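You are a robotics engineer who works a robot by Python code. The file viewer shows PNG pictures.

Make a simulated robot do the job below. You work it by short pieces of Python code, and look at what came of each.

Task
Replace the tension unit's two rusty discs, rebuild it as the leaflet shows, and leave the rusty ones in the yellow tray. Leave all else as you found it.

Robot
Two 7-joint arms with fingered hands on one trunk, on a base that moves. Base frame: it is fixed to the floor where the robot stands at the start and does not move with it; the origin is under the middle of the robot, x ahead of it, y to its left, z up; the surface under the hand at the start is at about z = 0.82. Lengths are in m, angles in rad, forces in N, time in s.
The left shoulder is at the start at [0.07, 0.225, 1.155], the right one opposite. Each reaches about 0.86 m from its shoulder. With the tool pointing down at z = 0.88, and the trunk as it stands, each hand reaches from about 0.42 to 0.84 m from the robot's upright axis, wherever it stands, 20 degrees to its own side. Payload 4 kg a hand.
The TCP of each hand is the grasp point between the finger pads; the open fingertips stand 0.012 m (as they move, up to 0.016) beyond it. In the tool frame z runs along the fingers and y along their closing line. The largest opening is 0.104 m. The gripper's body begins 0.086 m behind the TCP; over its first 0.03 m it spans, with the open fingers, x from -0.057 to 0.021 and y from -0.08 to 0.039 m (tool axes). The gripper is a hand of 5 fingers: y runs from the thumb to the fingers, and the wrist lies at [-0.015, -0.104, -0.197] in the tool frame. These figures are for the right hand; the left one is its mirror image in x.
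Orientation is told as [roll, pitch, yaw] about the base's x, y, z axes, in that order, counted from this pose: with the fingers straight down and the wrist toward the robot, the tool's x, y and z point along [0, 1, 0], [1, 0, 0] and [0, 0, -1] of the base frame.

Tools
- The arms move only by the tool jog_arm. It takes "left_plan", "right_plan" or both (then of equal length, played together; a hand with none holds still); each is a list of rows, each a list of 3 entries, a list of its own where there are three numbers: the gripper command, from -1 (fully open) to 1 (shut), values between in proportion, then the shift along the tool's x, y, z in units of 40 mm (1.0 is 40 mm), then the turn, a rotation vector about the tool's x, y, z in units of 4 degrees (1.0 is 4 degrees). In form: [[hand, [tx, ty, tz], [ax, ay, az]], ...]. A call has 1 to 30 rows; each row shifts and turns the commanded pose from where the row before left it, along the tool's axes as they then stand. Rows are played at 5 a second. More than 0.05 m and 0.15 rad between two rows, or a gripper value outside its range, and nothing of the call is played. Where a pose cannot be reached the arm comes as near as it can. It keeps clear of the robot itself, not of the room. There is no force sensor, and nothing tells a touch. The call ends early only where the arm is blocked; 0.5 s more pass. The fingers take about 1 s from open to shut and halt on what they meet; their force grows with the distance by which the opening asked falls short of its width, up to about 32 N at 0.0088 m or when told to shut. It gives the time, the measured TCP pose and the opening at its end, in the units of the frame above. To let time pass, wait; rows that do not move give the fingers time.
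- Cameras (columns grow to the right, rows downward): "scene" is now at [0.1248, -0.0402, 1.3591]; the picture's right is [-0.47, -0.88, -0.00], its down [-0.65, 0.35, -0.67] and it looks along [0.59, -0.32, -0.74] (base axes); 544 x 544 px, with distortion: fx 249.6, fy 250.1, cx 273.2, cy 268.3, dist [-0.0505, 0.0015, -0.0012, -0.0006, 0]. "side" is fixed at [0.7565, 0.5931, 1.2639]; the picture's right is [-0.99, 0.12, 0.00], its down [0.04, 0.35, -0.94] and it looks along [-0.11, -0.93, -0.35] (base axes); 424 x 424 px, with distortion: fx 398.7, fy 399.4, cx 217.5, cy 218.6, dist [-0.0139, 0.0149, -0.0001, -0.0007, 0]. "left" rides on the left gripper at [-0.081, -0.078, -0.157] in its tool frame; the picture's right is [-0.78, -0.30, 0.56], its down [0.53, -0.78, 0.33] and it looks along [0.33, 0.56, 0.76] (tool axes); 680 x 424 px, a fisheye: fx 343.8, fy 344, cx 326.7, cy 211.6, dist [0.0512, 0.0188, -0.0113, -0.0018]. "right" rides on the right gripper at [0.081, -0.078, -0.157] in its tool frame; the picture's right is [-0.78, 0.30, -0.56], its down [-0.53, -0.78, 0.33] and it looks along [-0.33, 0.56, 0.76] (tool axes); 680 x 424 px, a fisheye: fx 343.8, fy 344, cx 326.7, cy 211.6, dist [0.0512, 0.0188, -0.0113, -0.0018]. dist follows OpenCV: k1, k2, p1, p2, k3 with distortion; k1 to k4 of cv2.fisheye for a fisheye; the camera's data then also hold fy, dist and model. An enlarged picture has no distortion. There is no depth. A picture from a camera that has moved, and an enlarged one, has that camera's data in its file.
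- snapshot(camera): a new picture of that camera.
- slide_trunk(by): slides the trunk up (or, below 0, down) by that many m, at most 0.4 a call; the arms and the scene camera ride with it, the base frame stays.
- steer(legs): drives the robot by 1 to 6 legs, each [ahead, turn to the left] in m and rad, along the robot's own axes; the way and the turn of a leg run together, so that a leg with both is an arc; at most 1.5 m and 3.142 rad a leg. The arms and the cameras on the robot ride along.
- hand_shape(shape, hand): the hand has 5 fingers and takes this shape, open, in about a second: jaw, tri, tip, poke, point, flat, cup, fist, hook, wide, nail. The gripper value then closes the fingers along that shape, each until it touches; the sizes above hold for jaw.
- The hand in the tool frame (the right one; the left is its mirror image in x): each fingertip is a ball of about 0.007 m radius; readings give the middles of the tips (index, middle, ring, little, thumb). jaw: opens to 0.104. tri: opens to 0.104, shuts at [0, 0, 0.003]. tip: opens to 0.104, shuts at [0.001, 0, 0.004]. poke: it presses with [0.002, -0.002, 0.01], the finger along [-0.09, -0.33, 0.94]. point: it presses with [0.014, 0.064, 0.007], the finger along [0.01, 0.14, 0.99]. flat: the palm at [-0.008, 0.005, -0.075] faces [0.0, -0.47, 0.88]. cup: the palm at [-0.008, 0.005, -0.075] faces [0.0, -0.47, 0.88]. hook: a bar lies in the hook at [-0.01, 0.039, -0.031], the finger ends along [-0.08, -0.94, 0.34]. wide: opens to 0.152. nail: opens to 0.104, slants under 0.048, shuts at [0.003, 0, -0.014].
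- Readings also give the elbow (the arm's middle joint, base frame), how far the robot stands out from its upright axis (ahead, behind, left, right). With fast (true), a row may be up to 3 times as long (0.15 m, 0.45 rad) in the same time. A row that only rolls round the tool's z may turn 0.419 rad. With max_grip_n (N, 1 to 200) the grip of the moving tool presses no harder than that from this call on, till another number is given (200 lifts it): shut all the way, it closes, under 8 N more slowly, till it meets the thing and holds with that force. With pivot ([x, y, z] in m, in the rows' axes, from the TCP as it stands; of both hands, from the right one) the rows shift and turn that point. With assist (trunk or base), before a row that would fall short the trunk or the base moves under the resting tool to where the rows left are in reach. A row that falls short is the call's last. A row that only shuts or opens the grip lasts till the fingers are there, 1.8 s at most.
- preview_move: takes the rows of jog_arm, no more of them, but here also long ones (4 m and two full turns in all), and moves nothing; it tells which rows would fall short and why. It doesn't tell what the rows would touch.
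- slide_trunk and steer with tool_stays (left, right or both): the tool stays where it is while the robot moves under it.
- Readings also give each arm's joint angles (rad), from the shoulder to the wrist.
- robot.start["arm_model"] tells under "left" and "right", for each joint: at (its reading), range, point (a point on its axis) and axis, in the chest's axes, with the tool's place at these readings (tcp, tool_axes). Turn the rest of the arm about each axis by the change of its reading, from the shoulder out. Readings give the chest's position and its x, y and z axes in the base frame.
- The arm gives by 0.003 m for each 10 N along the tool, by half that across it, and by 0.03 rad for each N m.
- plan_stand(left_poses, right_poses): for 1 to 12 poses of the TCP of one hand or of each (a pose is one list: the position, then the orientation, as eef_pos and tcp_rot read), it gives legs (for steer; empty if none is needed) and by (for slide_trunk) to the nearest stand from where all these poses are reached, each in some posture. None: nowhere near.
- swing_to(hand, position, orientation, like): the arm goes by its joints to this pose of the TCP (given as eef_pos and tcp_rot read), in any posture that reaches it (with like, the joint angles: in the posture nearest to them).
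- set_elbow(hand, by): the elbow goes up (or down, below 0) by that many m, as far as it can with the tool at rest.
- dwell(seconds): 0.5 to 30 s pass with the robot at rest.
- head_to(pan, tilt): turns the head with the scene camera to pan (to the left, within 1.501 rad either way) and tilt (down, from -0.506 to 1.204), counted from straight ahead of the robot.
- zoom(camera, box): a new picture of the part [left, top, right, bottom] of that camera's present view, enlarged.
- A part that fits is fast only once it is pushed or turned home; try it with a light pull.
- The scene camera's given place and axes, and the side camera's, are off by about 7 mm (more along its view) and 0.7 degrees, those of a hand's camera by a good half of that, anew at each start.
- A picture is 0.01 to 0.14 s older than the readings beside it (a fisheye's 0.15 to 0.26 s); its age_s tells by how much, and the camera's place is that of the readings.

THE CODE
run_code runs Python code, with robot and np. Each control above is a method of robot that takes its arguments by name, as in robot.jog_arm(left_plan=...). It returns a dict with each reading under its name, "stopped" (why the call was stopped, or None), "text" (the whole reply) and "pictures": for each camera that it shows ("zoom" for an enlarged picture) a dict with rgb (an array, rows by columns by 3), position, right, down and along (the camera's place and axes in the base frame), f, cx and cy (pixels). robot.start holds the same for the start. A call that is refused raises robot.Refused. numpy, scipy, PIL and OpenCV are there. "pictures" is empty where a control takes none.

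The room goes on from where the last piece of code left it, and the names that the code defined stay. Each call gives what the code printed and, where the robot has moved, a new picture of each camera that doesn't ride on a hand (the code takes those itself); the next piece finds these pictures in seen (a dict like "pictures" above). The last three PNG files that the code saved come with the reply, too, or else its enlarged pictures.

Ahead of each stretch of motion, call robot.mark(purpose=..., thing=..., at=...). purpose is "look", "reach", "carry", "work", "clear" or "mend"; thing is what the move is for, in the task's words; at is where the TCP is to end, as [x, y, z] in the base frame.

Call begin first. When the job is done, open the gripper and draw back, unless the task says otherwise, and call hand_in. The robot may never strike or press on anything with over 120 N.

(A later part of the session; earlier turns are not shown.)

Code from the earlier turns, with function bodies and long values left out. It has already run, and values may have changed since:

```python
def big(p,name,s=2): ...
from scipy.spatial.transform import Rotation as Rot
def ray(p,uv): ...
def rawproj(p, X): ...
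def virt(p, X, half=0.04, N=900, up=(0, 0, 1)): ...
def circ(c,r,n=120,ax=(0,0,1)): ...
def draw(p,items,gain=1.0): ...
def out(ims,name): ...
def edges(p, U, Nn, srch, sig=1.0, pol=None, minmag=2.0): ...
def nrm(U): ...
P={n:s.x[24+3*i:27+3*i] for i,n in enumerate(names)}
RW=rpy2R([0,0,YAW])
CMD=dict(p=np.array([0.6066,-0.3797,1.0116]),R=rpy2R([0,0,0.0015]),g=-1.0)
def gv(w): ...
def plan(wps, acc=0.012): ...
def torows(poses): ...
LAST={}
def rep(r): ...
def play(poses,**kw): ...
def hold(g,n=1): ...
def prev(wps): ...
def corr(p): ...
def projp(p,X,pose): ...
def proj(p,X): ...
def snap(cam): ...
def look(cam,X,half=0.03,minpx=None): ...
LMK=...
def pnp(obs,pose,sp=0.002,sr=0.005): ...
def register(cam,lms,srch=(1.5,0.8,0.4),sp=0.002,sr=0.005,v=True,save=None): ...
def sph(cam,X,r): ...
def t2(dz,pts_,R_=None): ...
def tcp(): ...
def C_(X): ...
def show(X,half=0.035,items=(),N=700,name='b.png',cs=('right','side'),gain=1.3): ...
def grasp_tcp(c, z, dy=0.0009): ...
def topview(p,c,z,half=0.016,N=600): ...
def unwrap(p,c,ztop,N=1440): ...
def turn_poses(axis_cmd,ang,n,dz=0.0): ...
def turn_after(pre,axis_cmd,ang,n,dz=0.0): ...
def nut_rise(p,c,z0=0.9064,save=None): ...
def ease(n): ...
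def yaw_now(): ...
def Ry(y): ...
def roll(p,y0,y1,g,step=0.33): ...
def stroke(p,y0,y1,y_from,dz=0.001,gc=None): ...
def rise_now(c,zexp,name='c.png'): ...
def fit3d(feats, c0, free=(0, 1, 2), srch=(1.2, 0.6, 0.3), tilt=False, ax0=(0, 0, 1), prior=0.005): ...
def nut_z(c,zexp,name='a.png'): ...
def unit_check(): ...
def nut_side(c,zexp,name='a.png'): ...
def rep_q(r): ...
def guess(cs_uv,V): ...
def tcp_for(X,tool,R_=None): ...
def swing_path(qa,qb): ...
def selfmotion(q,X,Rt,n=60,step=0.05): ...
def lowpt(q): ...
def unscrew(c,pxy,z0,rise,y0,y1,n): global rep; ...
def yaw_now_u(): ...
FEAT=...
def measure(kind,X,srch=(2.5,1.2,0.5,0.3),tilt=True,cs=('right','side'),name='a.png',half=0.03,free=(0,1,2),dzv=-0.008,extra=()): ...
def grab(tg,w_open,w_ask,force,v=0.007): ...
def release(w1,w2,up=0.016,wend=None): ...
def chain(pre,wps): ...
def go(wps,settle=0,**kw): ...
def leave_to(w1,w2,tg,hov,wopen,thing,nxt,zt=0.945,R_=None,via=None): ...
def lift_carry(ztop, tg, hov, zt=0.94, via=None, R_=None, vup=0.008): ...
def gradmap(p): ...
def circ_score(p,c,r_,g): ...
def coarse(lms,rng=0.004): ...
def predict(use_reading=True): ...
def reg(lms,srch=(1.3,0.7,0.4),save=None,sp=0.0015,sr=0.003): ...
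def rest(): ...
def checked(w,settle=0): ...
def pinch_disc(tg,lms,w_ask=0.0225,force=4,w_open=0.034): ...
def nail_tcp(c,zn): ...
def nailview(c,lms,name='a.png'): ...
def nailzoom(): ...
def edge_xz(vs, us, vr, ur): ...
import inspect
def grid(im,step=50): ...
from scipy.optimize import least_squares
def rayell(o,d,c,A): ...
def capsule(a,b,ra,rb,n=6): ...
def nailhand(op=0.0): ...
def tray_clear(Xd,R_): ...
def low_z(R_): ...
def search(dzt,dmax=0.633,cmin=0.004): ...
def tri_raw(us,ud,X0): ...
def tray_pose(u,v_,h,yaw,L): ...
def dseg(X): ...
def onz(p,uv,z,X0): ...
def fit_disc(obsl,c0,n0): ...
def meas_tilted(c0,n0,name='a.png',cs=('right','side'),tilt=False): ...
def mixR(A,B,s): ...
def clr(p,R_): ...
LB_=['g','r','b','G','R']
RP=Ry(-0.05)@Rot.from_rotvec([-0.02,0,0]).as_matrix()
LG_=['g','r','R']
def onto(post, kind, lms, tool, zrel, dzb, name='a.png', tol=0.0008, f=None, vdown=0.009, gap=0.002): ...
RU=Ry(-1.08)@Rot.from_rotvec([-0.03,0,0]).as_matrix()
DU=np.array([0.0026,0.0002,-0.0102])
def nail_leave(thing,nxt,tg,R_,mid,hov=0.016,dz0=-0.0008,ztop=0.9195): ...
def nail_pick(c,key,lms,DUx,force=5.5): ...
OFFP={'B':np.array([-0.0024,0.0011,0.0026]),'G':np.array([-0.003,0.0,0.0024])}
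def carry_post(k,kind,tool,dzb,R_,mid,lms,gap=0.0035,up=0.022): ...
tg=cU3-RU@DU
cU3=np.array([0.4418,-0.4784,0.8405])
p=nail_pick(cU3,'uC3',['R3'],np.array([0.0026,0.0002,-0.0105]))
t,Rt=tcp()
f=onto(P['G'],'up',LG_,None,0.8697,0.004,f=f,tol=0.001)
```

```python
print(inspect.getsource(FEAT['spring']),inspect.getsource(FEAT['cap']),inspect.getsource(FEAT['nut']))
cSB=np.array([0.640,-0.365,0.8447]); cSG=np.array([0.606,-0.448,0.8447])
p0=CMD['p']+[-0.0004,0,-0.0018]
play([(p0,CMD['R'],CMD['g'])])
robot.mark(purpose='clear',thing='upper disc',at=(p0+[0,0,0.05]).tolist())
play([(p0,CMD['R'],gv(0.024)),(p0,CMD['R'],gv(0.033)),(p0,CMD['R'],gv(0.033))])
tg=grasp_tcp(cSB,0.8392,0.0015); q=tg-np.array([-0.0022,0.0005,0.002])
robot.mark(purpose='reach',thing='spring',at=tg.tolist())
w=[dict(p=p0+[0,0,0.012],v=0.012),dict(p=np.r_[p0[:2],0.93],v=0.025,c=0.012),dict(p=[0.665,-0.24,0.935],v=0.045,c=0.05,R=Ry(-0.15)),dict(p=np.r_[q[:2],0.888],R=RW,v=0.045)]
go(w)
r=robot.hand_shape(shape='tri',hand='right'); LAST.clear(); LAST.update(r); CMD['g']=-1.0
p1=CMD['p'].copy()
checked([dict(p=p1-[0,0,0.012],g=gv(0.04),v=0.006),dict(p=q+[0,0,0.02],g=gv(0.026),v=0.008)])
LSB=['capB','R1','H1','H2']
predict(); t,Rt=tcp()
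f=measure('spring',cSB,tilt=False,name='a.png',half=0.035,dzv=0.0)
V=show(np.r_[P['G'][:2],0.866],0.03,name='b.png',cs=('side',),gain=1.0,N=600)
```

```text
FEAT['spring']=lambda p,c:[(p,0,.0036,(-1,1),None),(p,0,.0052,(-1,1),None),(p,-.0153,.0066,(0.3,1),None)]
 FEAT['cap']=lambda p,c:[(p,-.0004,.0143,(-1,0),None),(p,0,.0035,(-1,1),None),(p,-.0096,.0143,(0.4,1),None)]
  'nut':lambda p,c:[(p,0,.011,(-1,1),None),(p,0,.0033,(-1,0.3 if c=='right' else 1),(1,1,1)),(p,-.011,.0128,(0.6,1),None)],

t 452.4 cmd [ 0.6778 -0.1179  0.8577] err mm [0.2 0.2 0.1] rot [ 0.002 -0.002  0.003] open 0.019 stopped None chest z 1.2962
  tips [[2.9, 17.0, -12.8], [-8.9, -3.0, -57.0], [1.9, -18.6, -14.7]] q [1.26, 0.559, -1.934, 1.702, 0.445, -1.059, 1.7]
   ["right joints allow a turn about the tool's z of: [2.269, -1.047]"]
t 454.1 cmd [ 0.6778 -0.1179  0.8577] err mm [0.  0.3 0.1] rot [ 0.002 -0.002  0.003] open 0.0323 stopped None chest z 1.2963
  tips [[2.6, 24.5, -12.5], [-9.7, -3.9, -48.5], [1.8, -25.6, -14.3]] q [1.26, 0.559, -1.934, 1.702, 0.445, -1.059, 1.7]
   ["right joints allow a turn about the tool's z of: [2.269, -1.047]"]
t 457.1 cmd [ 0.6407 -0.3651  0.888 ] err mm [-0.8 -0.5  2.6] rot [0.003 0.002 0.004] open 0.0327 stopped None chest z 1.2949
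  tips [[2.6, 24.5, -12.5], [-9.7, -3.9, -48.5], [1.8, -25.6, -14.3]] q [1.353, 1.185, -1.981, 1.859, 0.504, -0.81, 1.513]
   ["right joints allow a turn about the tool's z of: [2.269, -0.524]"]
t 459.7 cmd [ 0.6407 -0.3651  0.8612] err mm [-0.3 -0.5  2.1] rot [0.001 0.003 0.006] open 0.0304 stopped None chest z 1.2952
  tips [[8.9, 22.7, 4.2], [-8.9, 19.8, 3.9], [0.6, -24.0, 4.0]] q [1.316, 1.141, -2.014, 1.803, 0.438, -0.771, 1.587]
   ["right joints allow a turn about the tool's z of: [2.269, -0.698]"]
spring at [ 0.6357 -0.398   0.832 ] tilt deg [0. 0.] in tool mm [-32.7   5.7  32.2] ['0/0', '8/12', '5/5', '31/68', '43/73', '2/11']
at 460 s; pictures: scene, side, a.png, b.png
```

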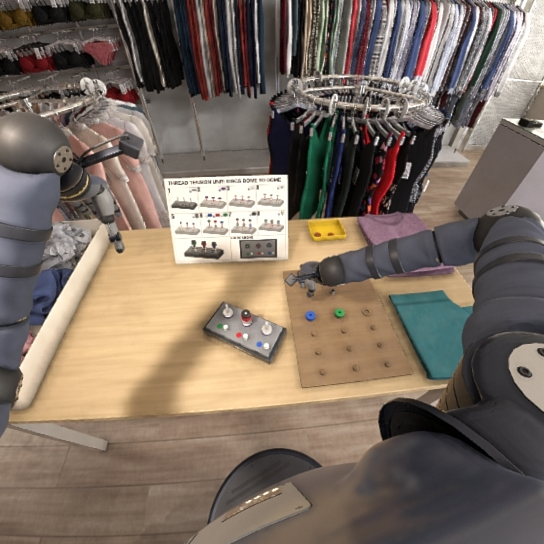

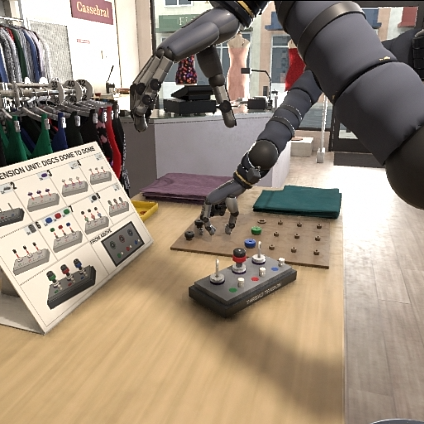

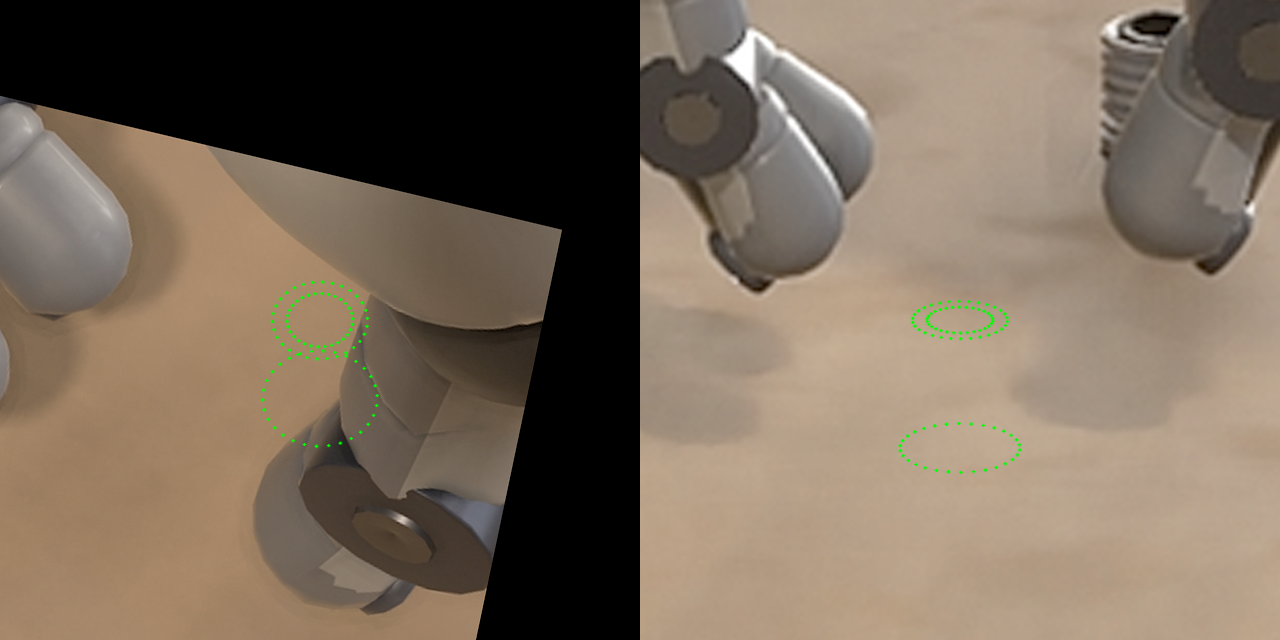

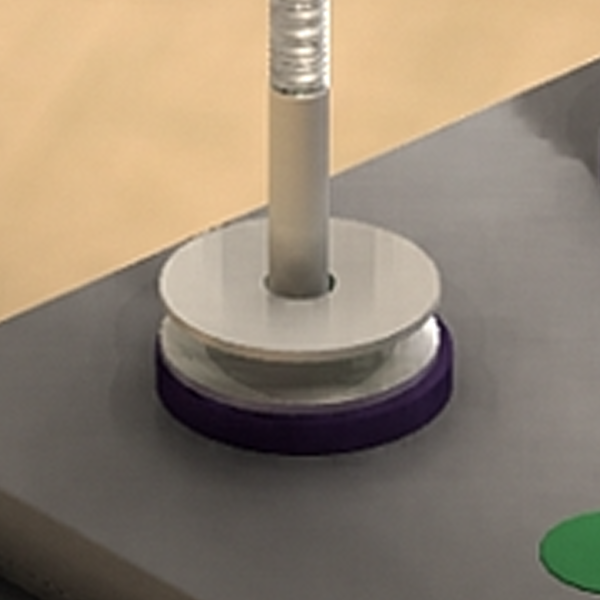

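```python
snap('scene'); snap('side')
V=show(np.array([0.63,-0.38,0.84]),0.09,name='a.png',cs=('side','scene'),gain=1.0,N=800,items=[circ(cSB,.0065,16),circ(cSG,.0065,16)])
big(snap('right'),'b.png',2)
```

```text
at 460 s; pictures: a.png, b.png
```

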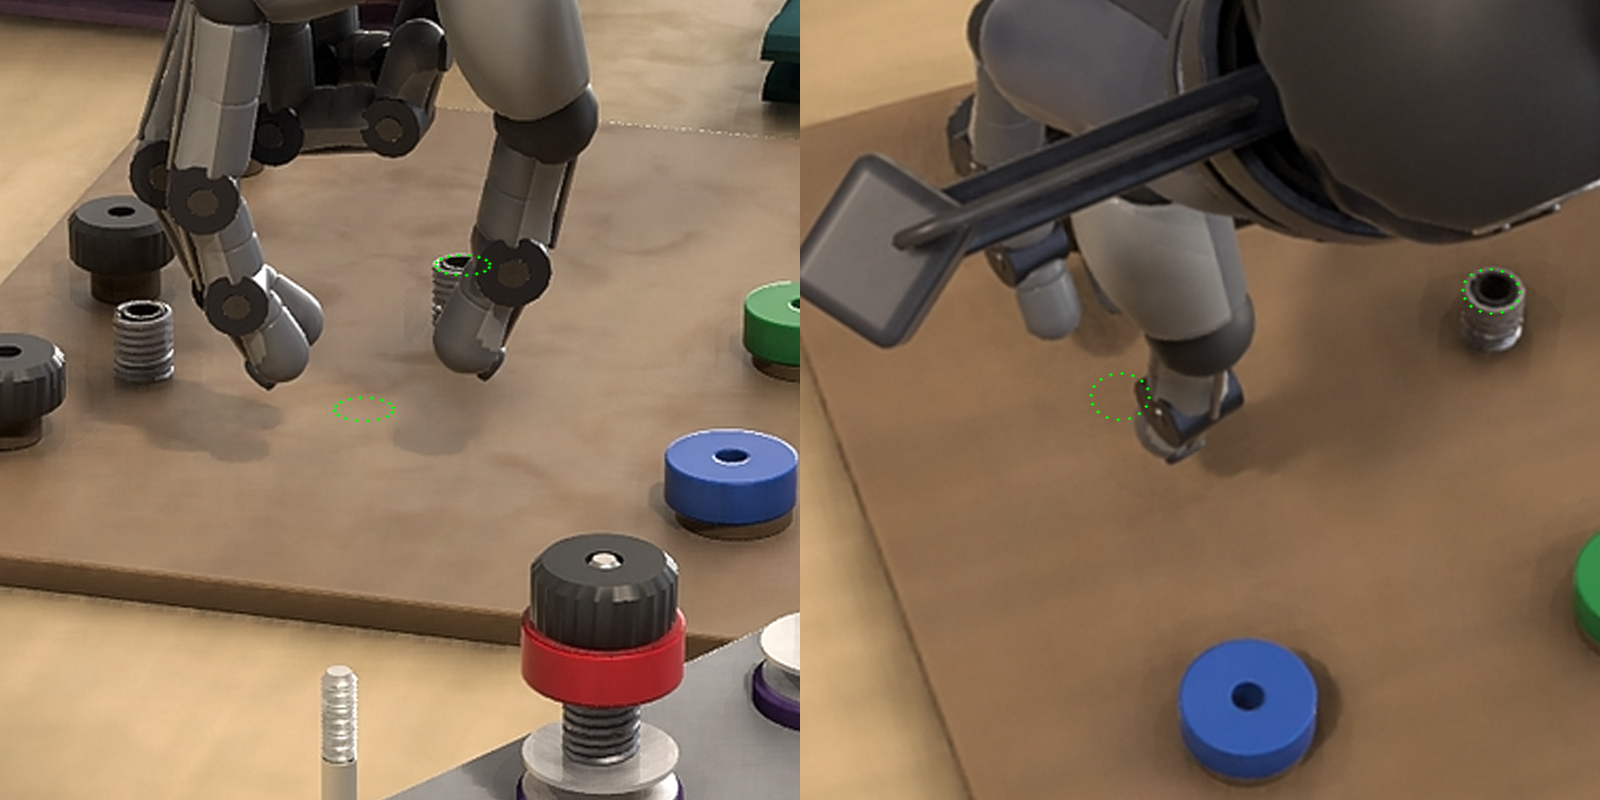

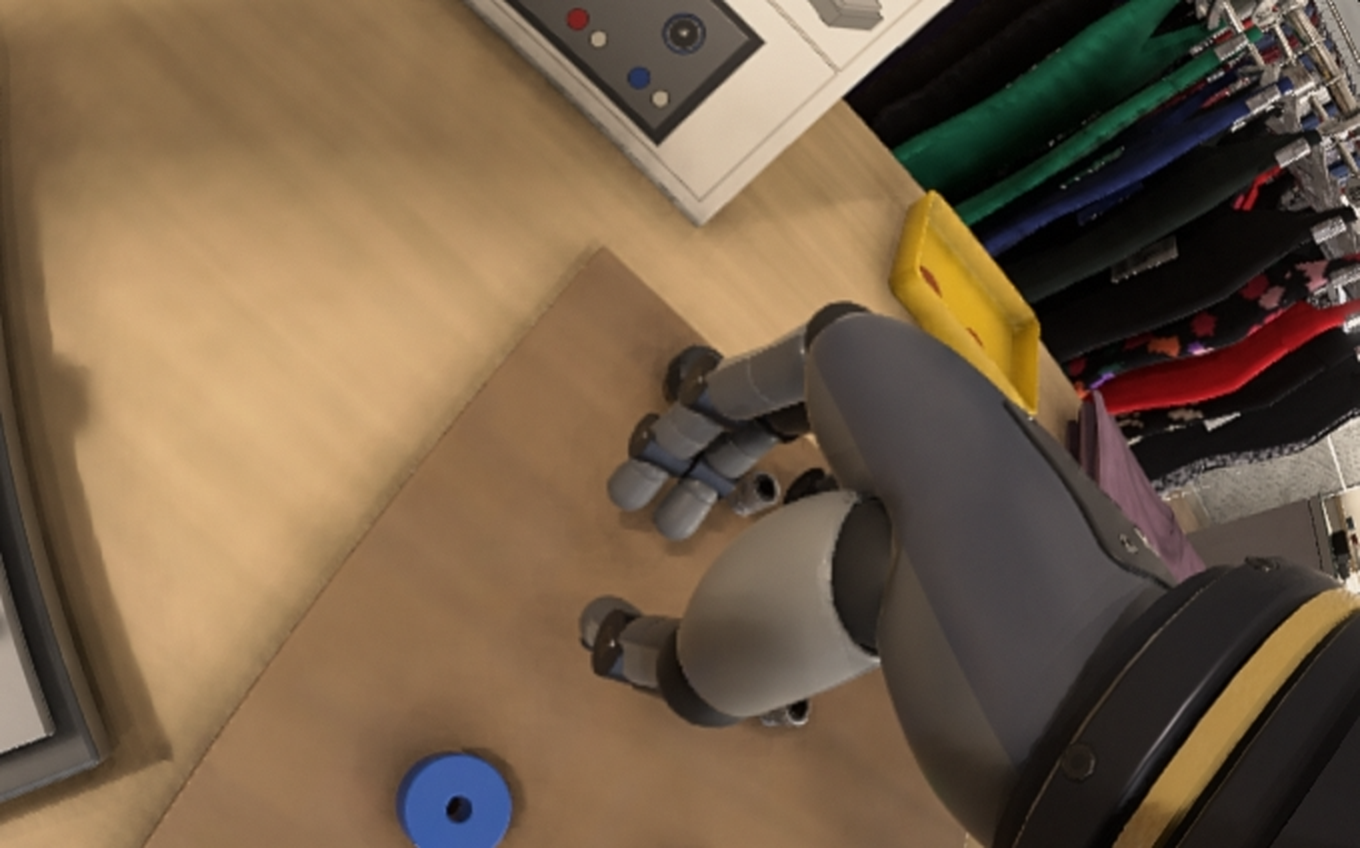

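```python
predict(); hr=snap('right')
o,d=ray(V['side'],(143,310)); X1=o+d*(0.8447-o[2])/d[2]; print(X1)
f=least_squares(lambda x:rawproj(hr,[np.r_[x,0.8447]])[0]-(383,243.5),X1[:2]); print(f.x)
cS=np.r_[f.x,0.8447]
reg(['capB']); f=measure('spring',cS,tilt=False,name='a.png',half=0.025,dzv=-0.005,srch=(1.5,0.8,0.4),free=(0,1)); cS=f['c']
cNB=np.array([0.7171,-0.395,0.8503]); cNG=np.array([0.6848,-0.4795,0.8503])
print(np.round((cNB-cS)*1000),np.round((cNG-cS)*1000))
V=show(np.array([0.69,-0.43,0.84]),0.06,name='b.png',cs=('side',),gain=1.0,N=800,items=[circ(cS,.0052,16),circ(cNB,.011,16),circ(cNG,.011,16)])
```

```text
[ 0.6837 -0.4293  0.8447]
[ 0.6839 -0.4275]
right shift mm [ 0.01 -0.06  0.02] rot mrad [-0. -0.  0.] {'capB': 0.0}
  true tcp [ 0.6365 -0.3651  0.8645] off [-4.27 -0.    3.25] dR mrad [ 1.5 -0.5  1.5] coarse [ 1.6 -0.2]
spring at [ 0.6838 -0.4277  0.8447] tilt deg [0. 0.] in tool mm [-49.1  61.2  19.7] ['25/50', '34/69', '10/16', '1/38', '56/90', '0/24']
[33. 33.  6.] [  1. -52.   6.]
at 460 s; pictures: a.png, b.png
```

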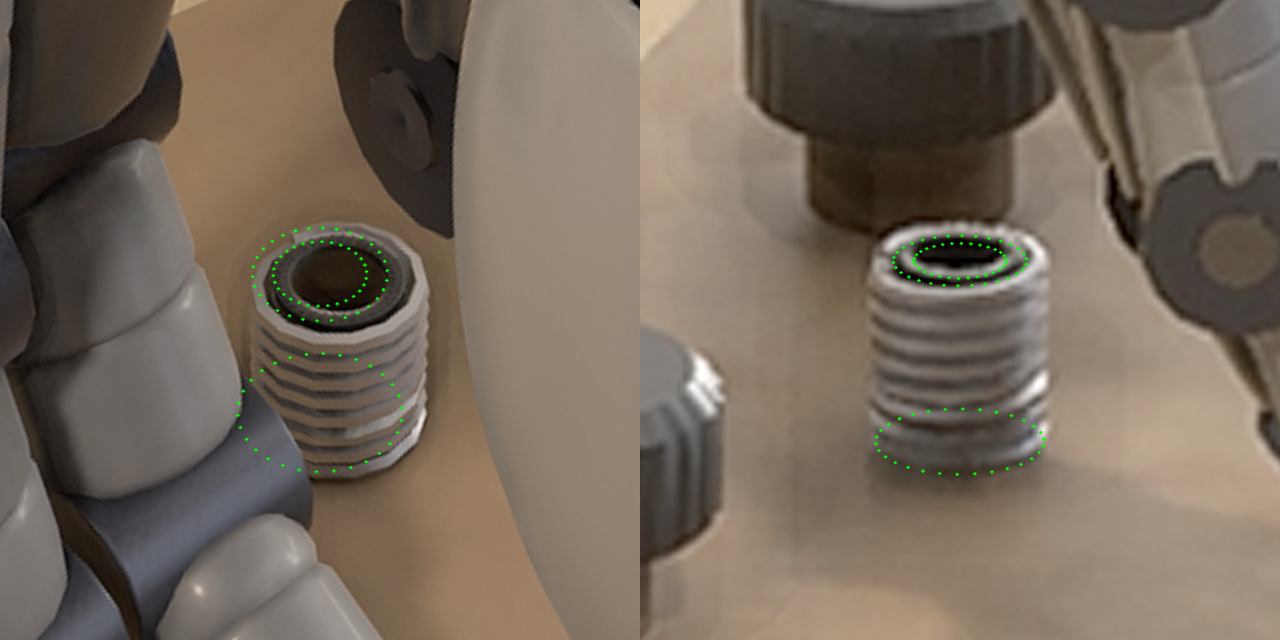

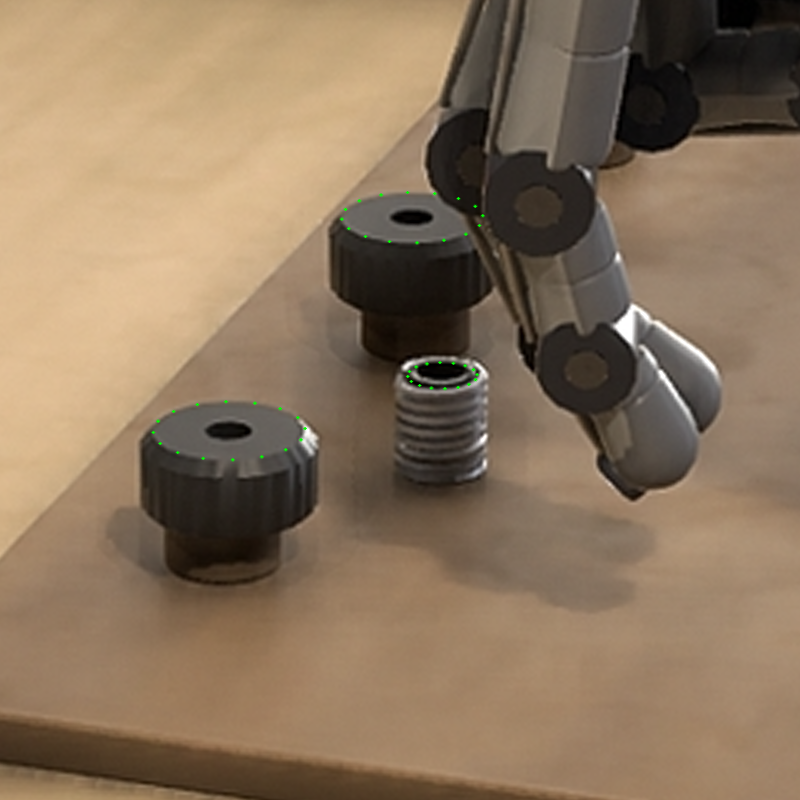

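```python
RS=Ry(-0.4)
def spring_tcp(c,R_): return np.r_[c[:2]-R_[:2,:2]@np.array([0.0002,0.0015]),0.8432]
tg=spring_tcp(cS,RS); robot.mark(purpose='reach',thing='spring',at=tg.tolist())
q=tg-np.array([-0.0032,0.0,0.003]); p0=CMD['p'].copy()
checked([dict(p=(p0+q)/2*[1,1,0]+[0,0,0.872],v=0.025,c=0.03,R=Ry(-0.33)),dict(p=q+[0,0,0.017],R=RS,g=gv(0.024),v=0.02)])
predict(); t,Rt=tcp()
f=measure('spring',cS,tilt=False,name='a.png',half=0.03,dzv=-0.003,srch=(1.5,0.8,0.4),free=(0,1))
```

```text
t 461.8 cmd [ 0.6855 -0.4273  0.8572] err mm [-0.4 -0.6  2.1] rot [-0.    -0.003  0.002] open 0.0242 stopped None chest z 1.2955
  tips [[8.5, 18.9, 3.7], [-9.1, 19.1, 4.8], [0.8, -19.4, 2.3]] q [1.326, 1.089, -2.007, 1.555, 0.578, -0.695, 1.557]
   ["right joints allow a turn about the tool's z of: [2.269, -0.524]"]
spring at [ 0.6834 -0.4289  0.8447] tilt deg [0. 0.] in tool mm [-1.   1.5 15.8] ['30/61', '49/75', '14/28', '28/88', '23/78', '20/29']
at 462 s; pictures: scene, side, a.png
```

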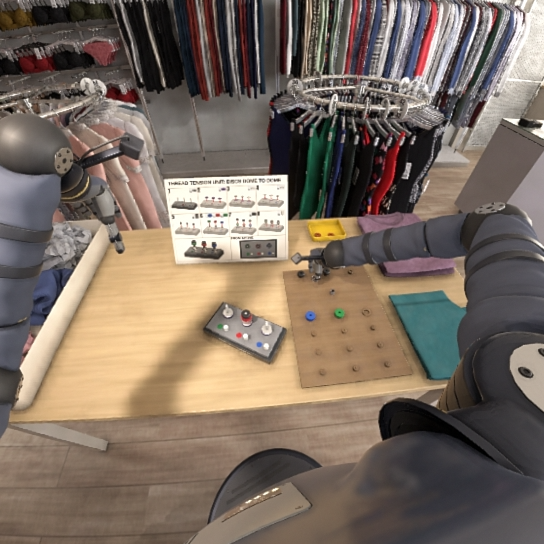

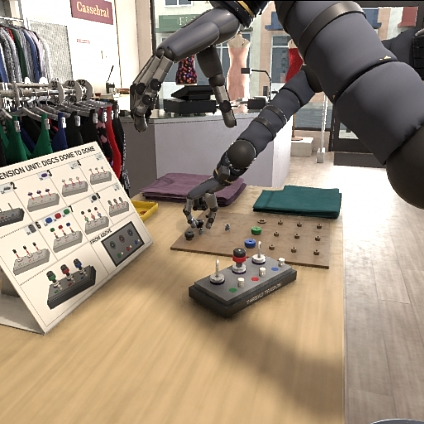

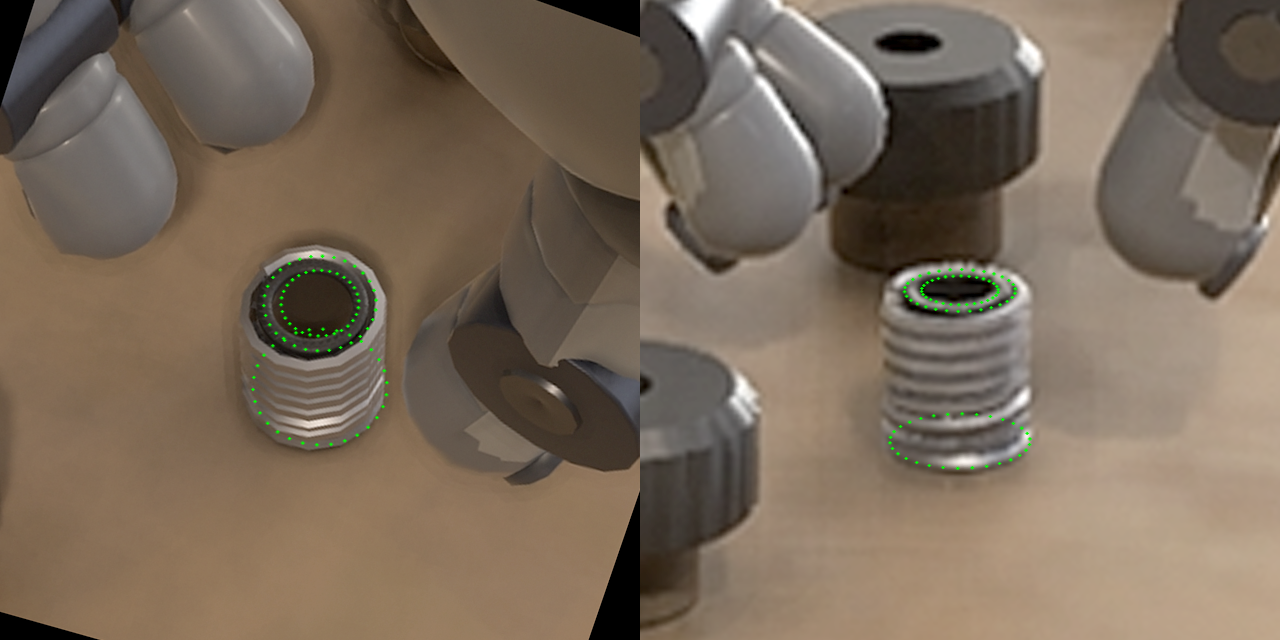

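```python
d=np.array([-0.0006,0.0016,0.0158])-np.array([0.0002,0.0015,-0.0012])
p=CMD['p']+Rt@d
ps=plan([dict(p=p,g=gv(0.022),v=0.006)]); play(ps); rest()
predict(); t,Rt=tcp(); f=measure('spring',cS,tilt=False,name='b.png',half=0.03,dzv=-0.003,srch=(1.5,0.8,0.4),free=(0,1))
print(t)
```

```text
t 463.4 cmd [ 0.6853 -0.4281  0.8402] err mm [-0.9 -0.3  3.2] rot [-0.    -0.003  0.002] open 0.0225 stopped None chest z 1.2955
  tips [[9.5, 17.5, 3.5], [-9.6, 18.3, 4.1], [-0.4, -19.2, 3.6]] q [1.283, 1.07, -1.998, 1.52, 0.543, -0.672, 1.588]
   ["right joints allow a turn about the tool's z of: [2.269, -0.524]"]
spring at [ 0.6844 -0.4279  0.8447] tilt deg [0. 0.] in tool mm [ 1.   1.7 -0.5] ['36/65', '50/75', '10/29', '17/64', '20/84', '10/35']
[ 0.6825 -0.4281  0.8442]
at 464 s; pictures: scene, side, b.png
```

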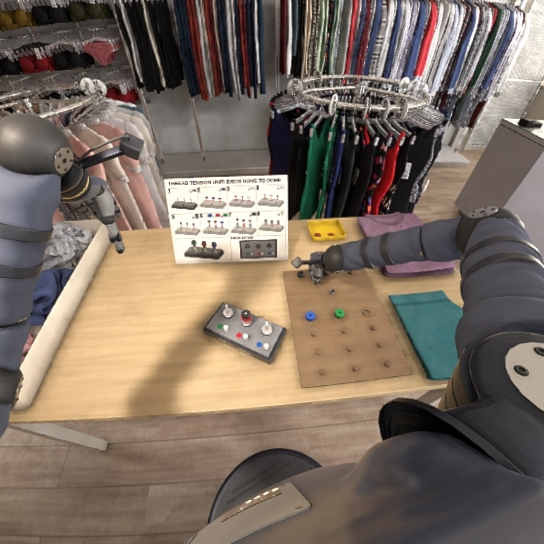

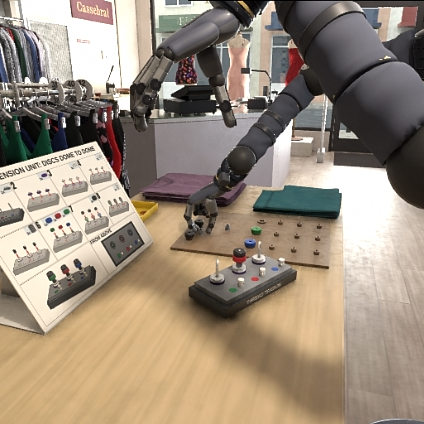

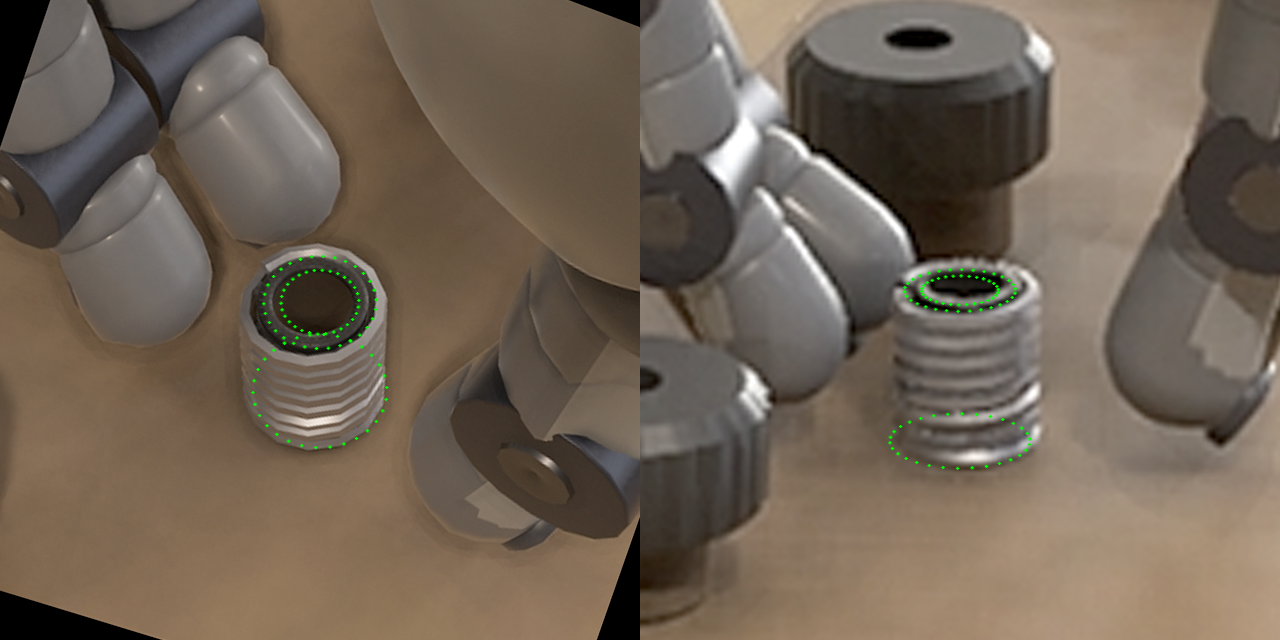

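```python
p=CMD['p']+Rt@np.array([0.0005,0.0003,0.0008])
play([(p,CMD['R'],gv(0.015)),(p,CMD['R'],gv(0.007)),(p,CMD['R'],gv(0.007))],max_grip_n=4); print(LAST['right_opening'])
robot.mark(purpose='carry',thing='spring',at=np.r_[P['B'][:2],0.885].tolist())
checked([dict(p=p+[0,0,0.016],v=0.008)])
predict(); t,Rt=tcp()
def spring_items(c,ax):
    return [circ(c,.00355,20,ax),circ(c,.0051,24,ax),circ(c-ax*0.0153,.0067,30,ax),np.array([c-ax*s for s in np.linspace(0,0.016,5)])]
X=t+Rt@np.array([0.0002,0.0015,-0.001])
V=show(X-[0,0,0.006],0.02,items=spring_items(X,np.array([0,0,1.])),name='a.png',gain=1.2); print(LAST['right_opening'])
```

```text
t 466.0 cmd [ 0.6858 -0.4278  0.8394] err mm [-0.5 -1.9  2.7] rot [-0.001 -0.005  0.002] open 0.0119 stopped None chest z 1.2955
  tips [[9.2, 11.7, 4.2], [-8.8, 11.1, 2.2], [-0.2, -10.7, 1.5]] q [1.281, 1.063, -1.997, 1.51, 0.545, -0.667, 1.588]
   ["right joints allow a turn about the tool's z of: [2.269, -0.524]"]
0.0119
t 467.1 cmd [ 0.6858 -0.4278  0.8554] err mm [-0.8 -1.2  1.2] rot [-0.001 -0.005  0.002] open 0.0118 stopped None chest z 1.2955
  tips [[8.0, 12.2, 4.1], [-8.8, 11.1, 2.2], [-0.2, -10.7, 1.5]] q [1.309, 1.089, -1.991, 1.548, 0.572, -0.693, 1.555]
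   ["right joints allow a turn about the tool's z of: [2.269, -0.524]"]
0.0114
at 468 s; pictures: scene, side, a.png
```

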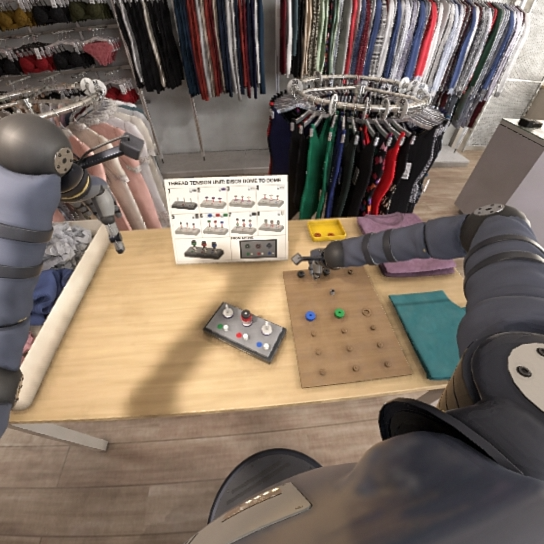

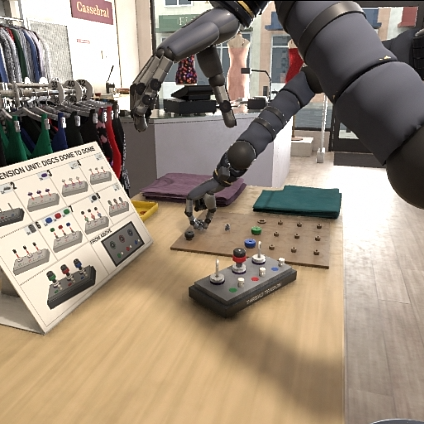

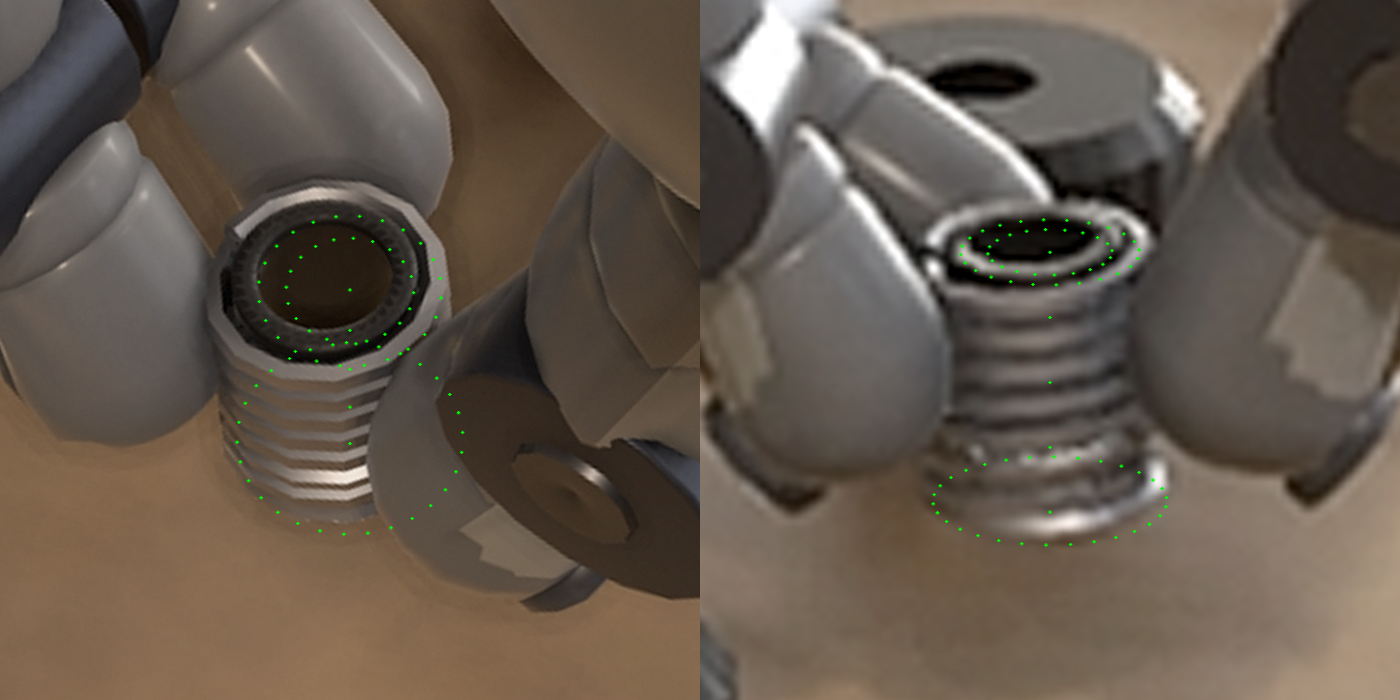

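```python
FEAT['spring']=lambda p,c:[(p,0,.00355,(-1,1),(1,1,1)),(p,-.0006,.0068,(-1,-0.2),None),(p,-.0154,.0067,(0.5,1),None)]
def meas_spring(post,tool,lms,name='a.png'):
    reg(lms); t,Rt=tcp(); X=t+Rt@tool
    F=[];pics={}
    for c in ('right','side'):
        p=look(c,X-[0,0,0.006],0.025); pics[c]=p; F+=FEAT['spring'](p,c)
    f=fit3d(F,X,srch=(1.2,0.7,0.4,0.3),tilt=True); f['tool']=Rt.T@(f['c']-t); f['bot']=f['c']-f['ax']*0.016
    print('spring top off',np.round((f['c']-post)*1000,2),'bottom off',np.round((f['bot']-post)*1000,2),'tilt',np.round(np.degrees(f['ax'][:2]),1),'tool',np.round(f['tool']*1000,1),f['q'],LAST['right_opening'])
    axl=np.array([post+[0,0,s] for s in np.linspace(-0.01,0.025,15)])
    out([draw(virt(p,f['c']-[0,0,0.012],0.022,700),[(i,(0,255,0)) for i in spring_items(f['c'],f['ax'])]+[(axl,(255,0,255))],1.2) for p in pics.values()],name)
    return f
def carry_to(k,tool_bot,R_,mid,gap=0.004,up=0.03):
    post=P[k]; qP=np.r_[post[:2],post[2]+gap]-R_@tool_bot-OFFP[k]; p0=CMD['p'].copy()
    w=[dict(p=p0+[0,0,up],v=0.025,c=0.015)]+mid+[dict(p=qP+[0.0,-0.01,0.02],R=R_,v=0.04,c=0.012),dict(p=qP+[0,0,0.008],v=0.012,c=0.004),dict(p=qP,v=0.006)]
    ps=plan(w,acc=0.01); pv=robot.preview_move(right_plan=torows(ps[:30]))['text']
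    if not pv.startswith('every'): print(pv); raise RuntimeError('reach')
    play(ps); rest()
OFFP['B']=np.array([-0.003,0.0005,0.0024])
carry_to('B',np.array([0.0008,0.0021,0.0146]),RW,[dict(p=[0.61,-0.28,0.935],v=0.04,c=0.05)])
f=meas_spring(P['B'],np.array([0.0011,0.0026,-0.0014]),LB_)
```

```text
t 470.9 cmd [ 0.5729 -0.1895  0.9228] err mm [ 0.4 -0.2  1.8] rot [ 0.002 -0.001  0.003] open 0.0098 stopped None chest z 1.2926
  tips [[9.1, 11.7, 3.9], [-8.8, 11.1, 2.2], [-0.2, -10.7, 1.5]] q [1.353, 0.867, -1.97, 2.22, 0.442, -1.381, 1.895]
   ["right joints allow a turn about the tool's z of: [1.396, -1.222]"]
right shift mm [-0.06  0.27 -0.22] rot mrad [-0.7 -0.4 -1.3] {'g': 0.07, 'r': 0.03, 'b': 0.05, 'G': 0.08, 'R': 0.04}
  true tcp [ 0.5698 -0.1896  0.9255] off [-3.03 -0.06  2.71] dR mrad [ 0.8 -0.9  0.2] coarse [0.8 0. ]
spring top off [ 0.43 -0.35 21.05] bottom off [-0.67 -0.91  5.1 ] tilt [3.9 2. ] tool [ 1.1  2.5 -2.1] ['49/67', '18/23', '19/21', '65/88', '17/33', '11/23'] 0.0098
at 471 s; pictures: scene, side, a.png
```

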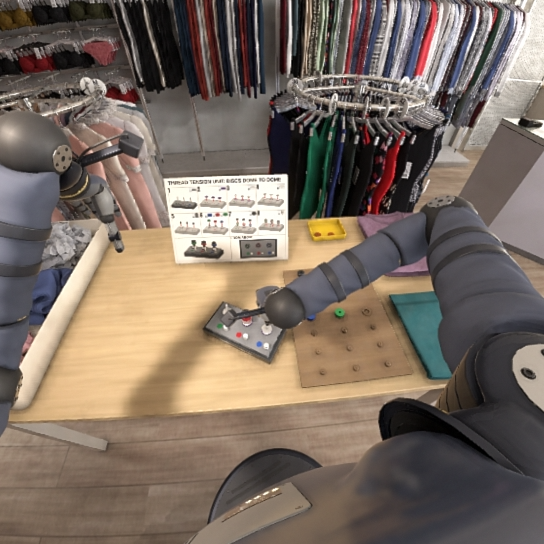

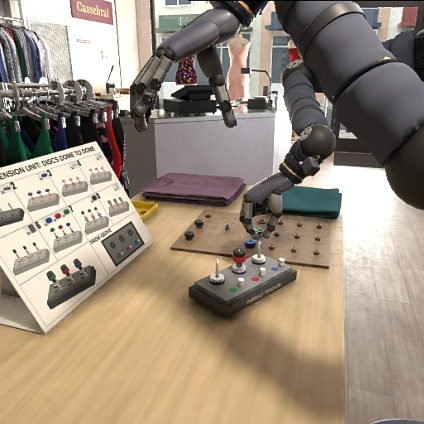

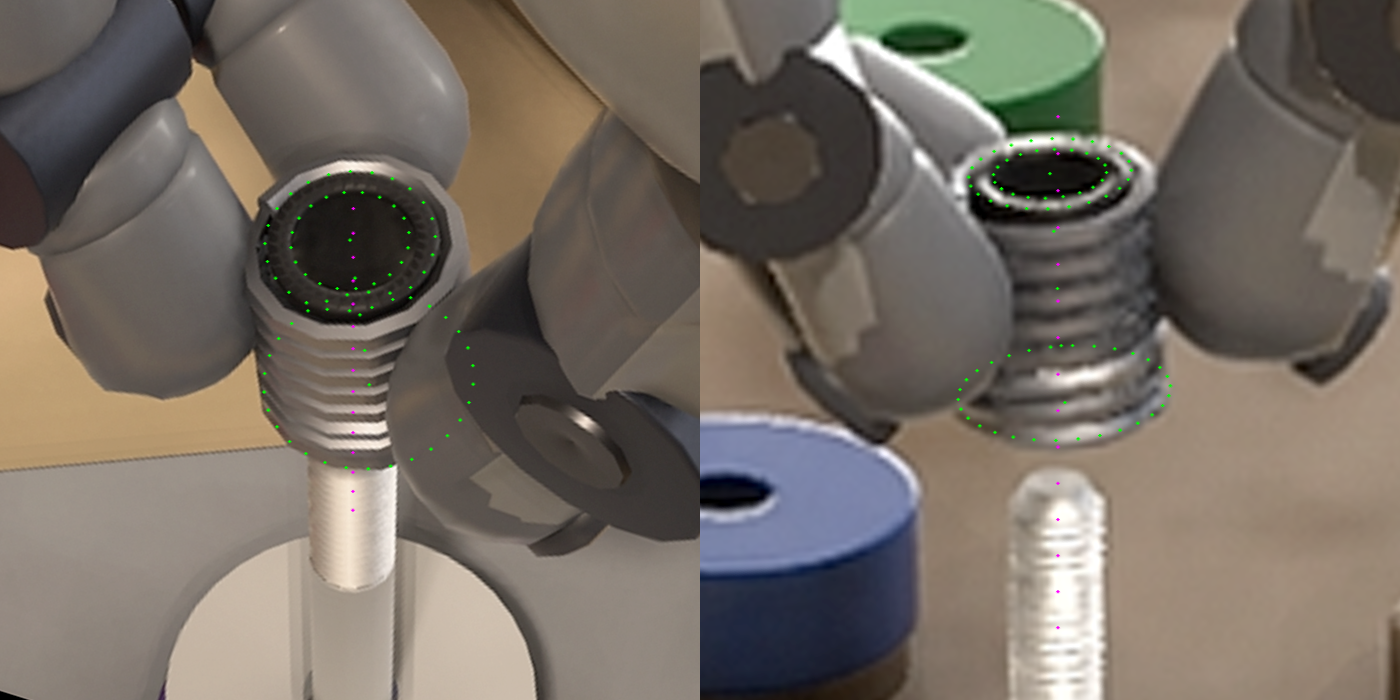

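```python
def align(f,post,bot,gap=0.002,kt=0.85):
    t,Rt=tcp(); rv=np.cross(f['ax'],[0,0,1])*kt
    if np.linalg.norm(rv)<0.02: rv=rv*0
    dR=Rot.from_rotvec(rv).as_matrix()
    newbot=np.r_[post[:2],min(bot[2],post[2]+gap)]
    tn=newbot+dR@(t-bot)
    return CMD['p']+(tn-t),dR@CMD['R']
def spring_on(k,f,lms,zrel=0.8695):
    post=P[k]
    for it in range(3):
        if np.linalg.norm((f['bot']-post)[:2])<0.0007 and np.linalg.norm(f['ax'][:2])<0.045: break
        p,R_=align(f,post,f['bot'])
        checked([dict(p=p,R=R_,v=0.006)]); f=meas_spring(post,f['tool'],lms,'b.png')
    d=(post-f['bot'])[:2]; assert np.linalg.norm(d)<0.001
    p0=CMD['p'].copy(); h=f['bot'][2]-post[2]; d=0.6*d
    checked([dict(p=p0+np.r_[d,-h-0.007],v=0.004)]); f=meas_spring(post,f['tool'],lms,'a.png')
    return f
f=spring_on('B',f,LB_)
```

```text
t 472.7 cmd [ 0.5727 -0.189   0.9196] err mm [ 0.2 -1.1  1.9] rot [0.    0.002 0.001] open 0.0098 stopped None chest z 1.2926
  tips [[9.1, 11.7, 3.9], [-8.8, 11.1, 2.2], [-0.2, -10.7, 1.5]] q [1.318, 0.887, -1.977, 2.234, 0.339, -1.367, 1.944]
   ["right joints allow a turn about the tool's z of: [1.396, -1.222]"]
right shift mm [0.45 0.14 0.07] rot mrad [ 0.1  1.4 -2.1] {'g': 0.1, 'r': 0.05, 'b': 0.05, 'G': 0.08, 'R': 0.02}
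  true tcp [ 0.5705 -0.1888  0.9226] off [-2.25  0.24  3.02] dR mrad [ 1.7  0.9 -0.6] coarse [ 0.  -0.6]
spring top off [ 1.05  0.16 18.13] bottom off [0.82 0.28 2.14] tilt [ 0.8 -0.4] tool [ 0.9  2.6 -2. ] ['44/61', '26/28', '16/18', '74/90', '11/33', '9/25'] 0.0098
t 473.6 cmd [ 0.5719 -0.1893  0.9194] err mm [-0.5 -1.4  2.8] rot [0.    0.002 0.001] open 0.0098 stopped None chest z 1.2926
  tips [[9.1, 11.7, 3.9], [-8.8, 11.1, 2.2], [-0.2, -10.7, 1.5]] q [1.316, 0.89, -1.979, 2.239, 0.335, -1.367, 1.946]
   ["right joints allow a turn about the tool's z of: [1.396, -1.222]"]
right shift mm [ 0.47  0.1  -0.59] rot mrad [ 0.2  1.1 -1.6] {'g': 0.06, 'r': 0.04, 'b': 0.05, 'G': 0.06, 'R': 0.01}
  true tcp [ 0.5693 -0.1894  0.9223] off [-2.65 -0.04  2.91] dR mrad [ 1.7  0.6 -0.1] coarse [ 0.2 -0.6]
spring top off [-0.26 -0.19 17.95] bottom off [-0.34 -0.32  1.95] tilt [0.3 0.5] tool [ 1.1  2.5 -2. ] ['53/71', '20/24', '16/18', '70/90', '12/34', '11/26'] 0.0098
t 475.0 cmd [ 0.5721 -0.1891  0.9105] err mm [-0.3 -0.6  3.1] rot [0.    0.002 0.001] open 0.0098 stopped None chest z 1.2926
  tips [[9.1, 11.7, 3.9], [-8.8, 11.1, 2.2], [-0.2, -10.7, 1.5]] q [1.295, 0.881, -1.983, 2.22, 0.312, -1.36, 1.955]
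   ["right joints allow a turn about the tool's z of: [1.396, -1.222]"]
right shift mm [ 0.35  0.42 -0.69] rot mrad [-0.9  0.3 -1.7] {'g': 0.06, 'r': 0.05, 'b': 0.06, 'G': 0.07, 'R': 0.01}
  true tcp [ 0.5691 -0.1888  0.9137] off [-3.04  0.31  3.24] dR mrad [ 0.6 -0.2 -0.2] coarse [ 0.6 -0.2]
spring top off [-0.33  0.18  9.13] bottom off [-0.48  0.17 -6.86] tilt [0.5 0. ] tool [ 1.   2.7 -1.8] ['46/66', '19/23', '19/19', '71/90', '9/21', '10/26'] 0.0098
at 476 s; pictures: scene, side, b.png, a.png
```

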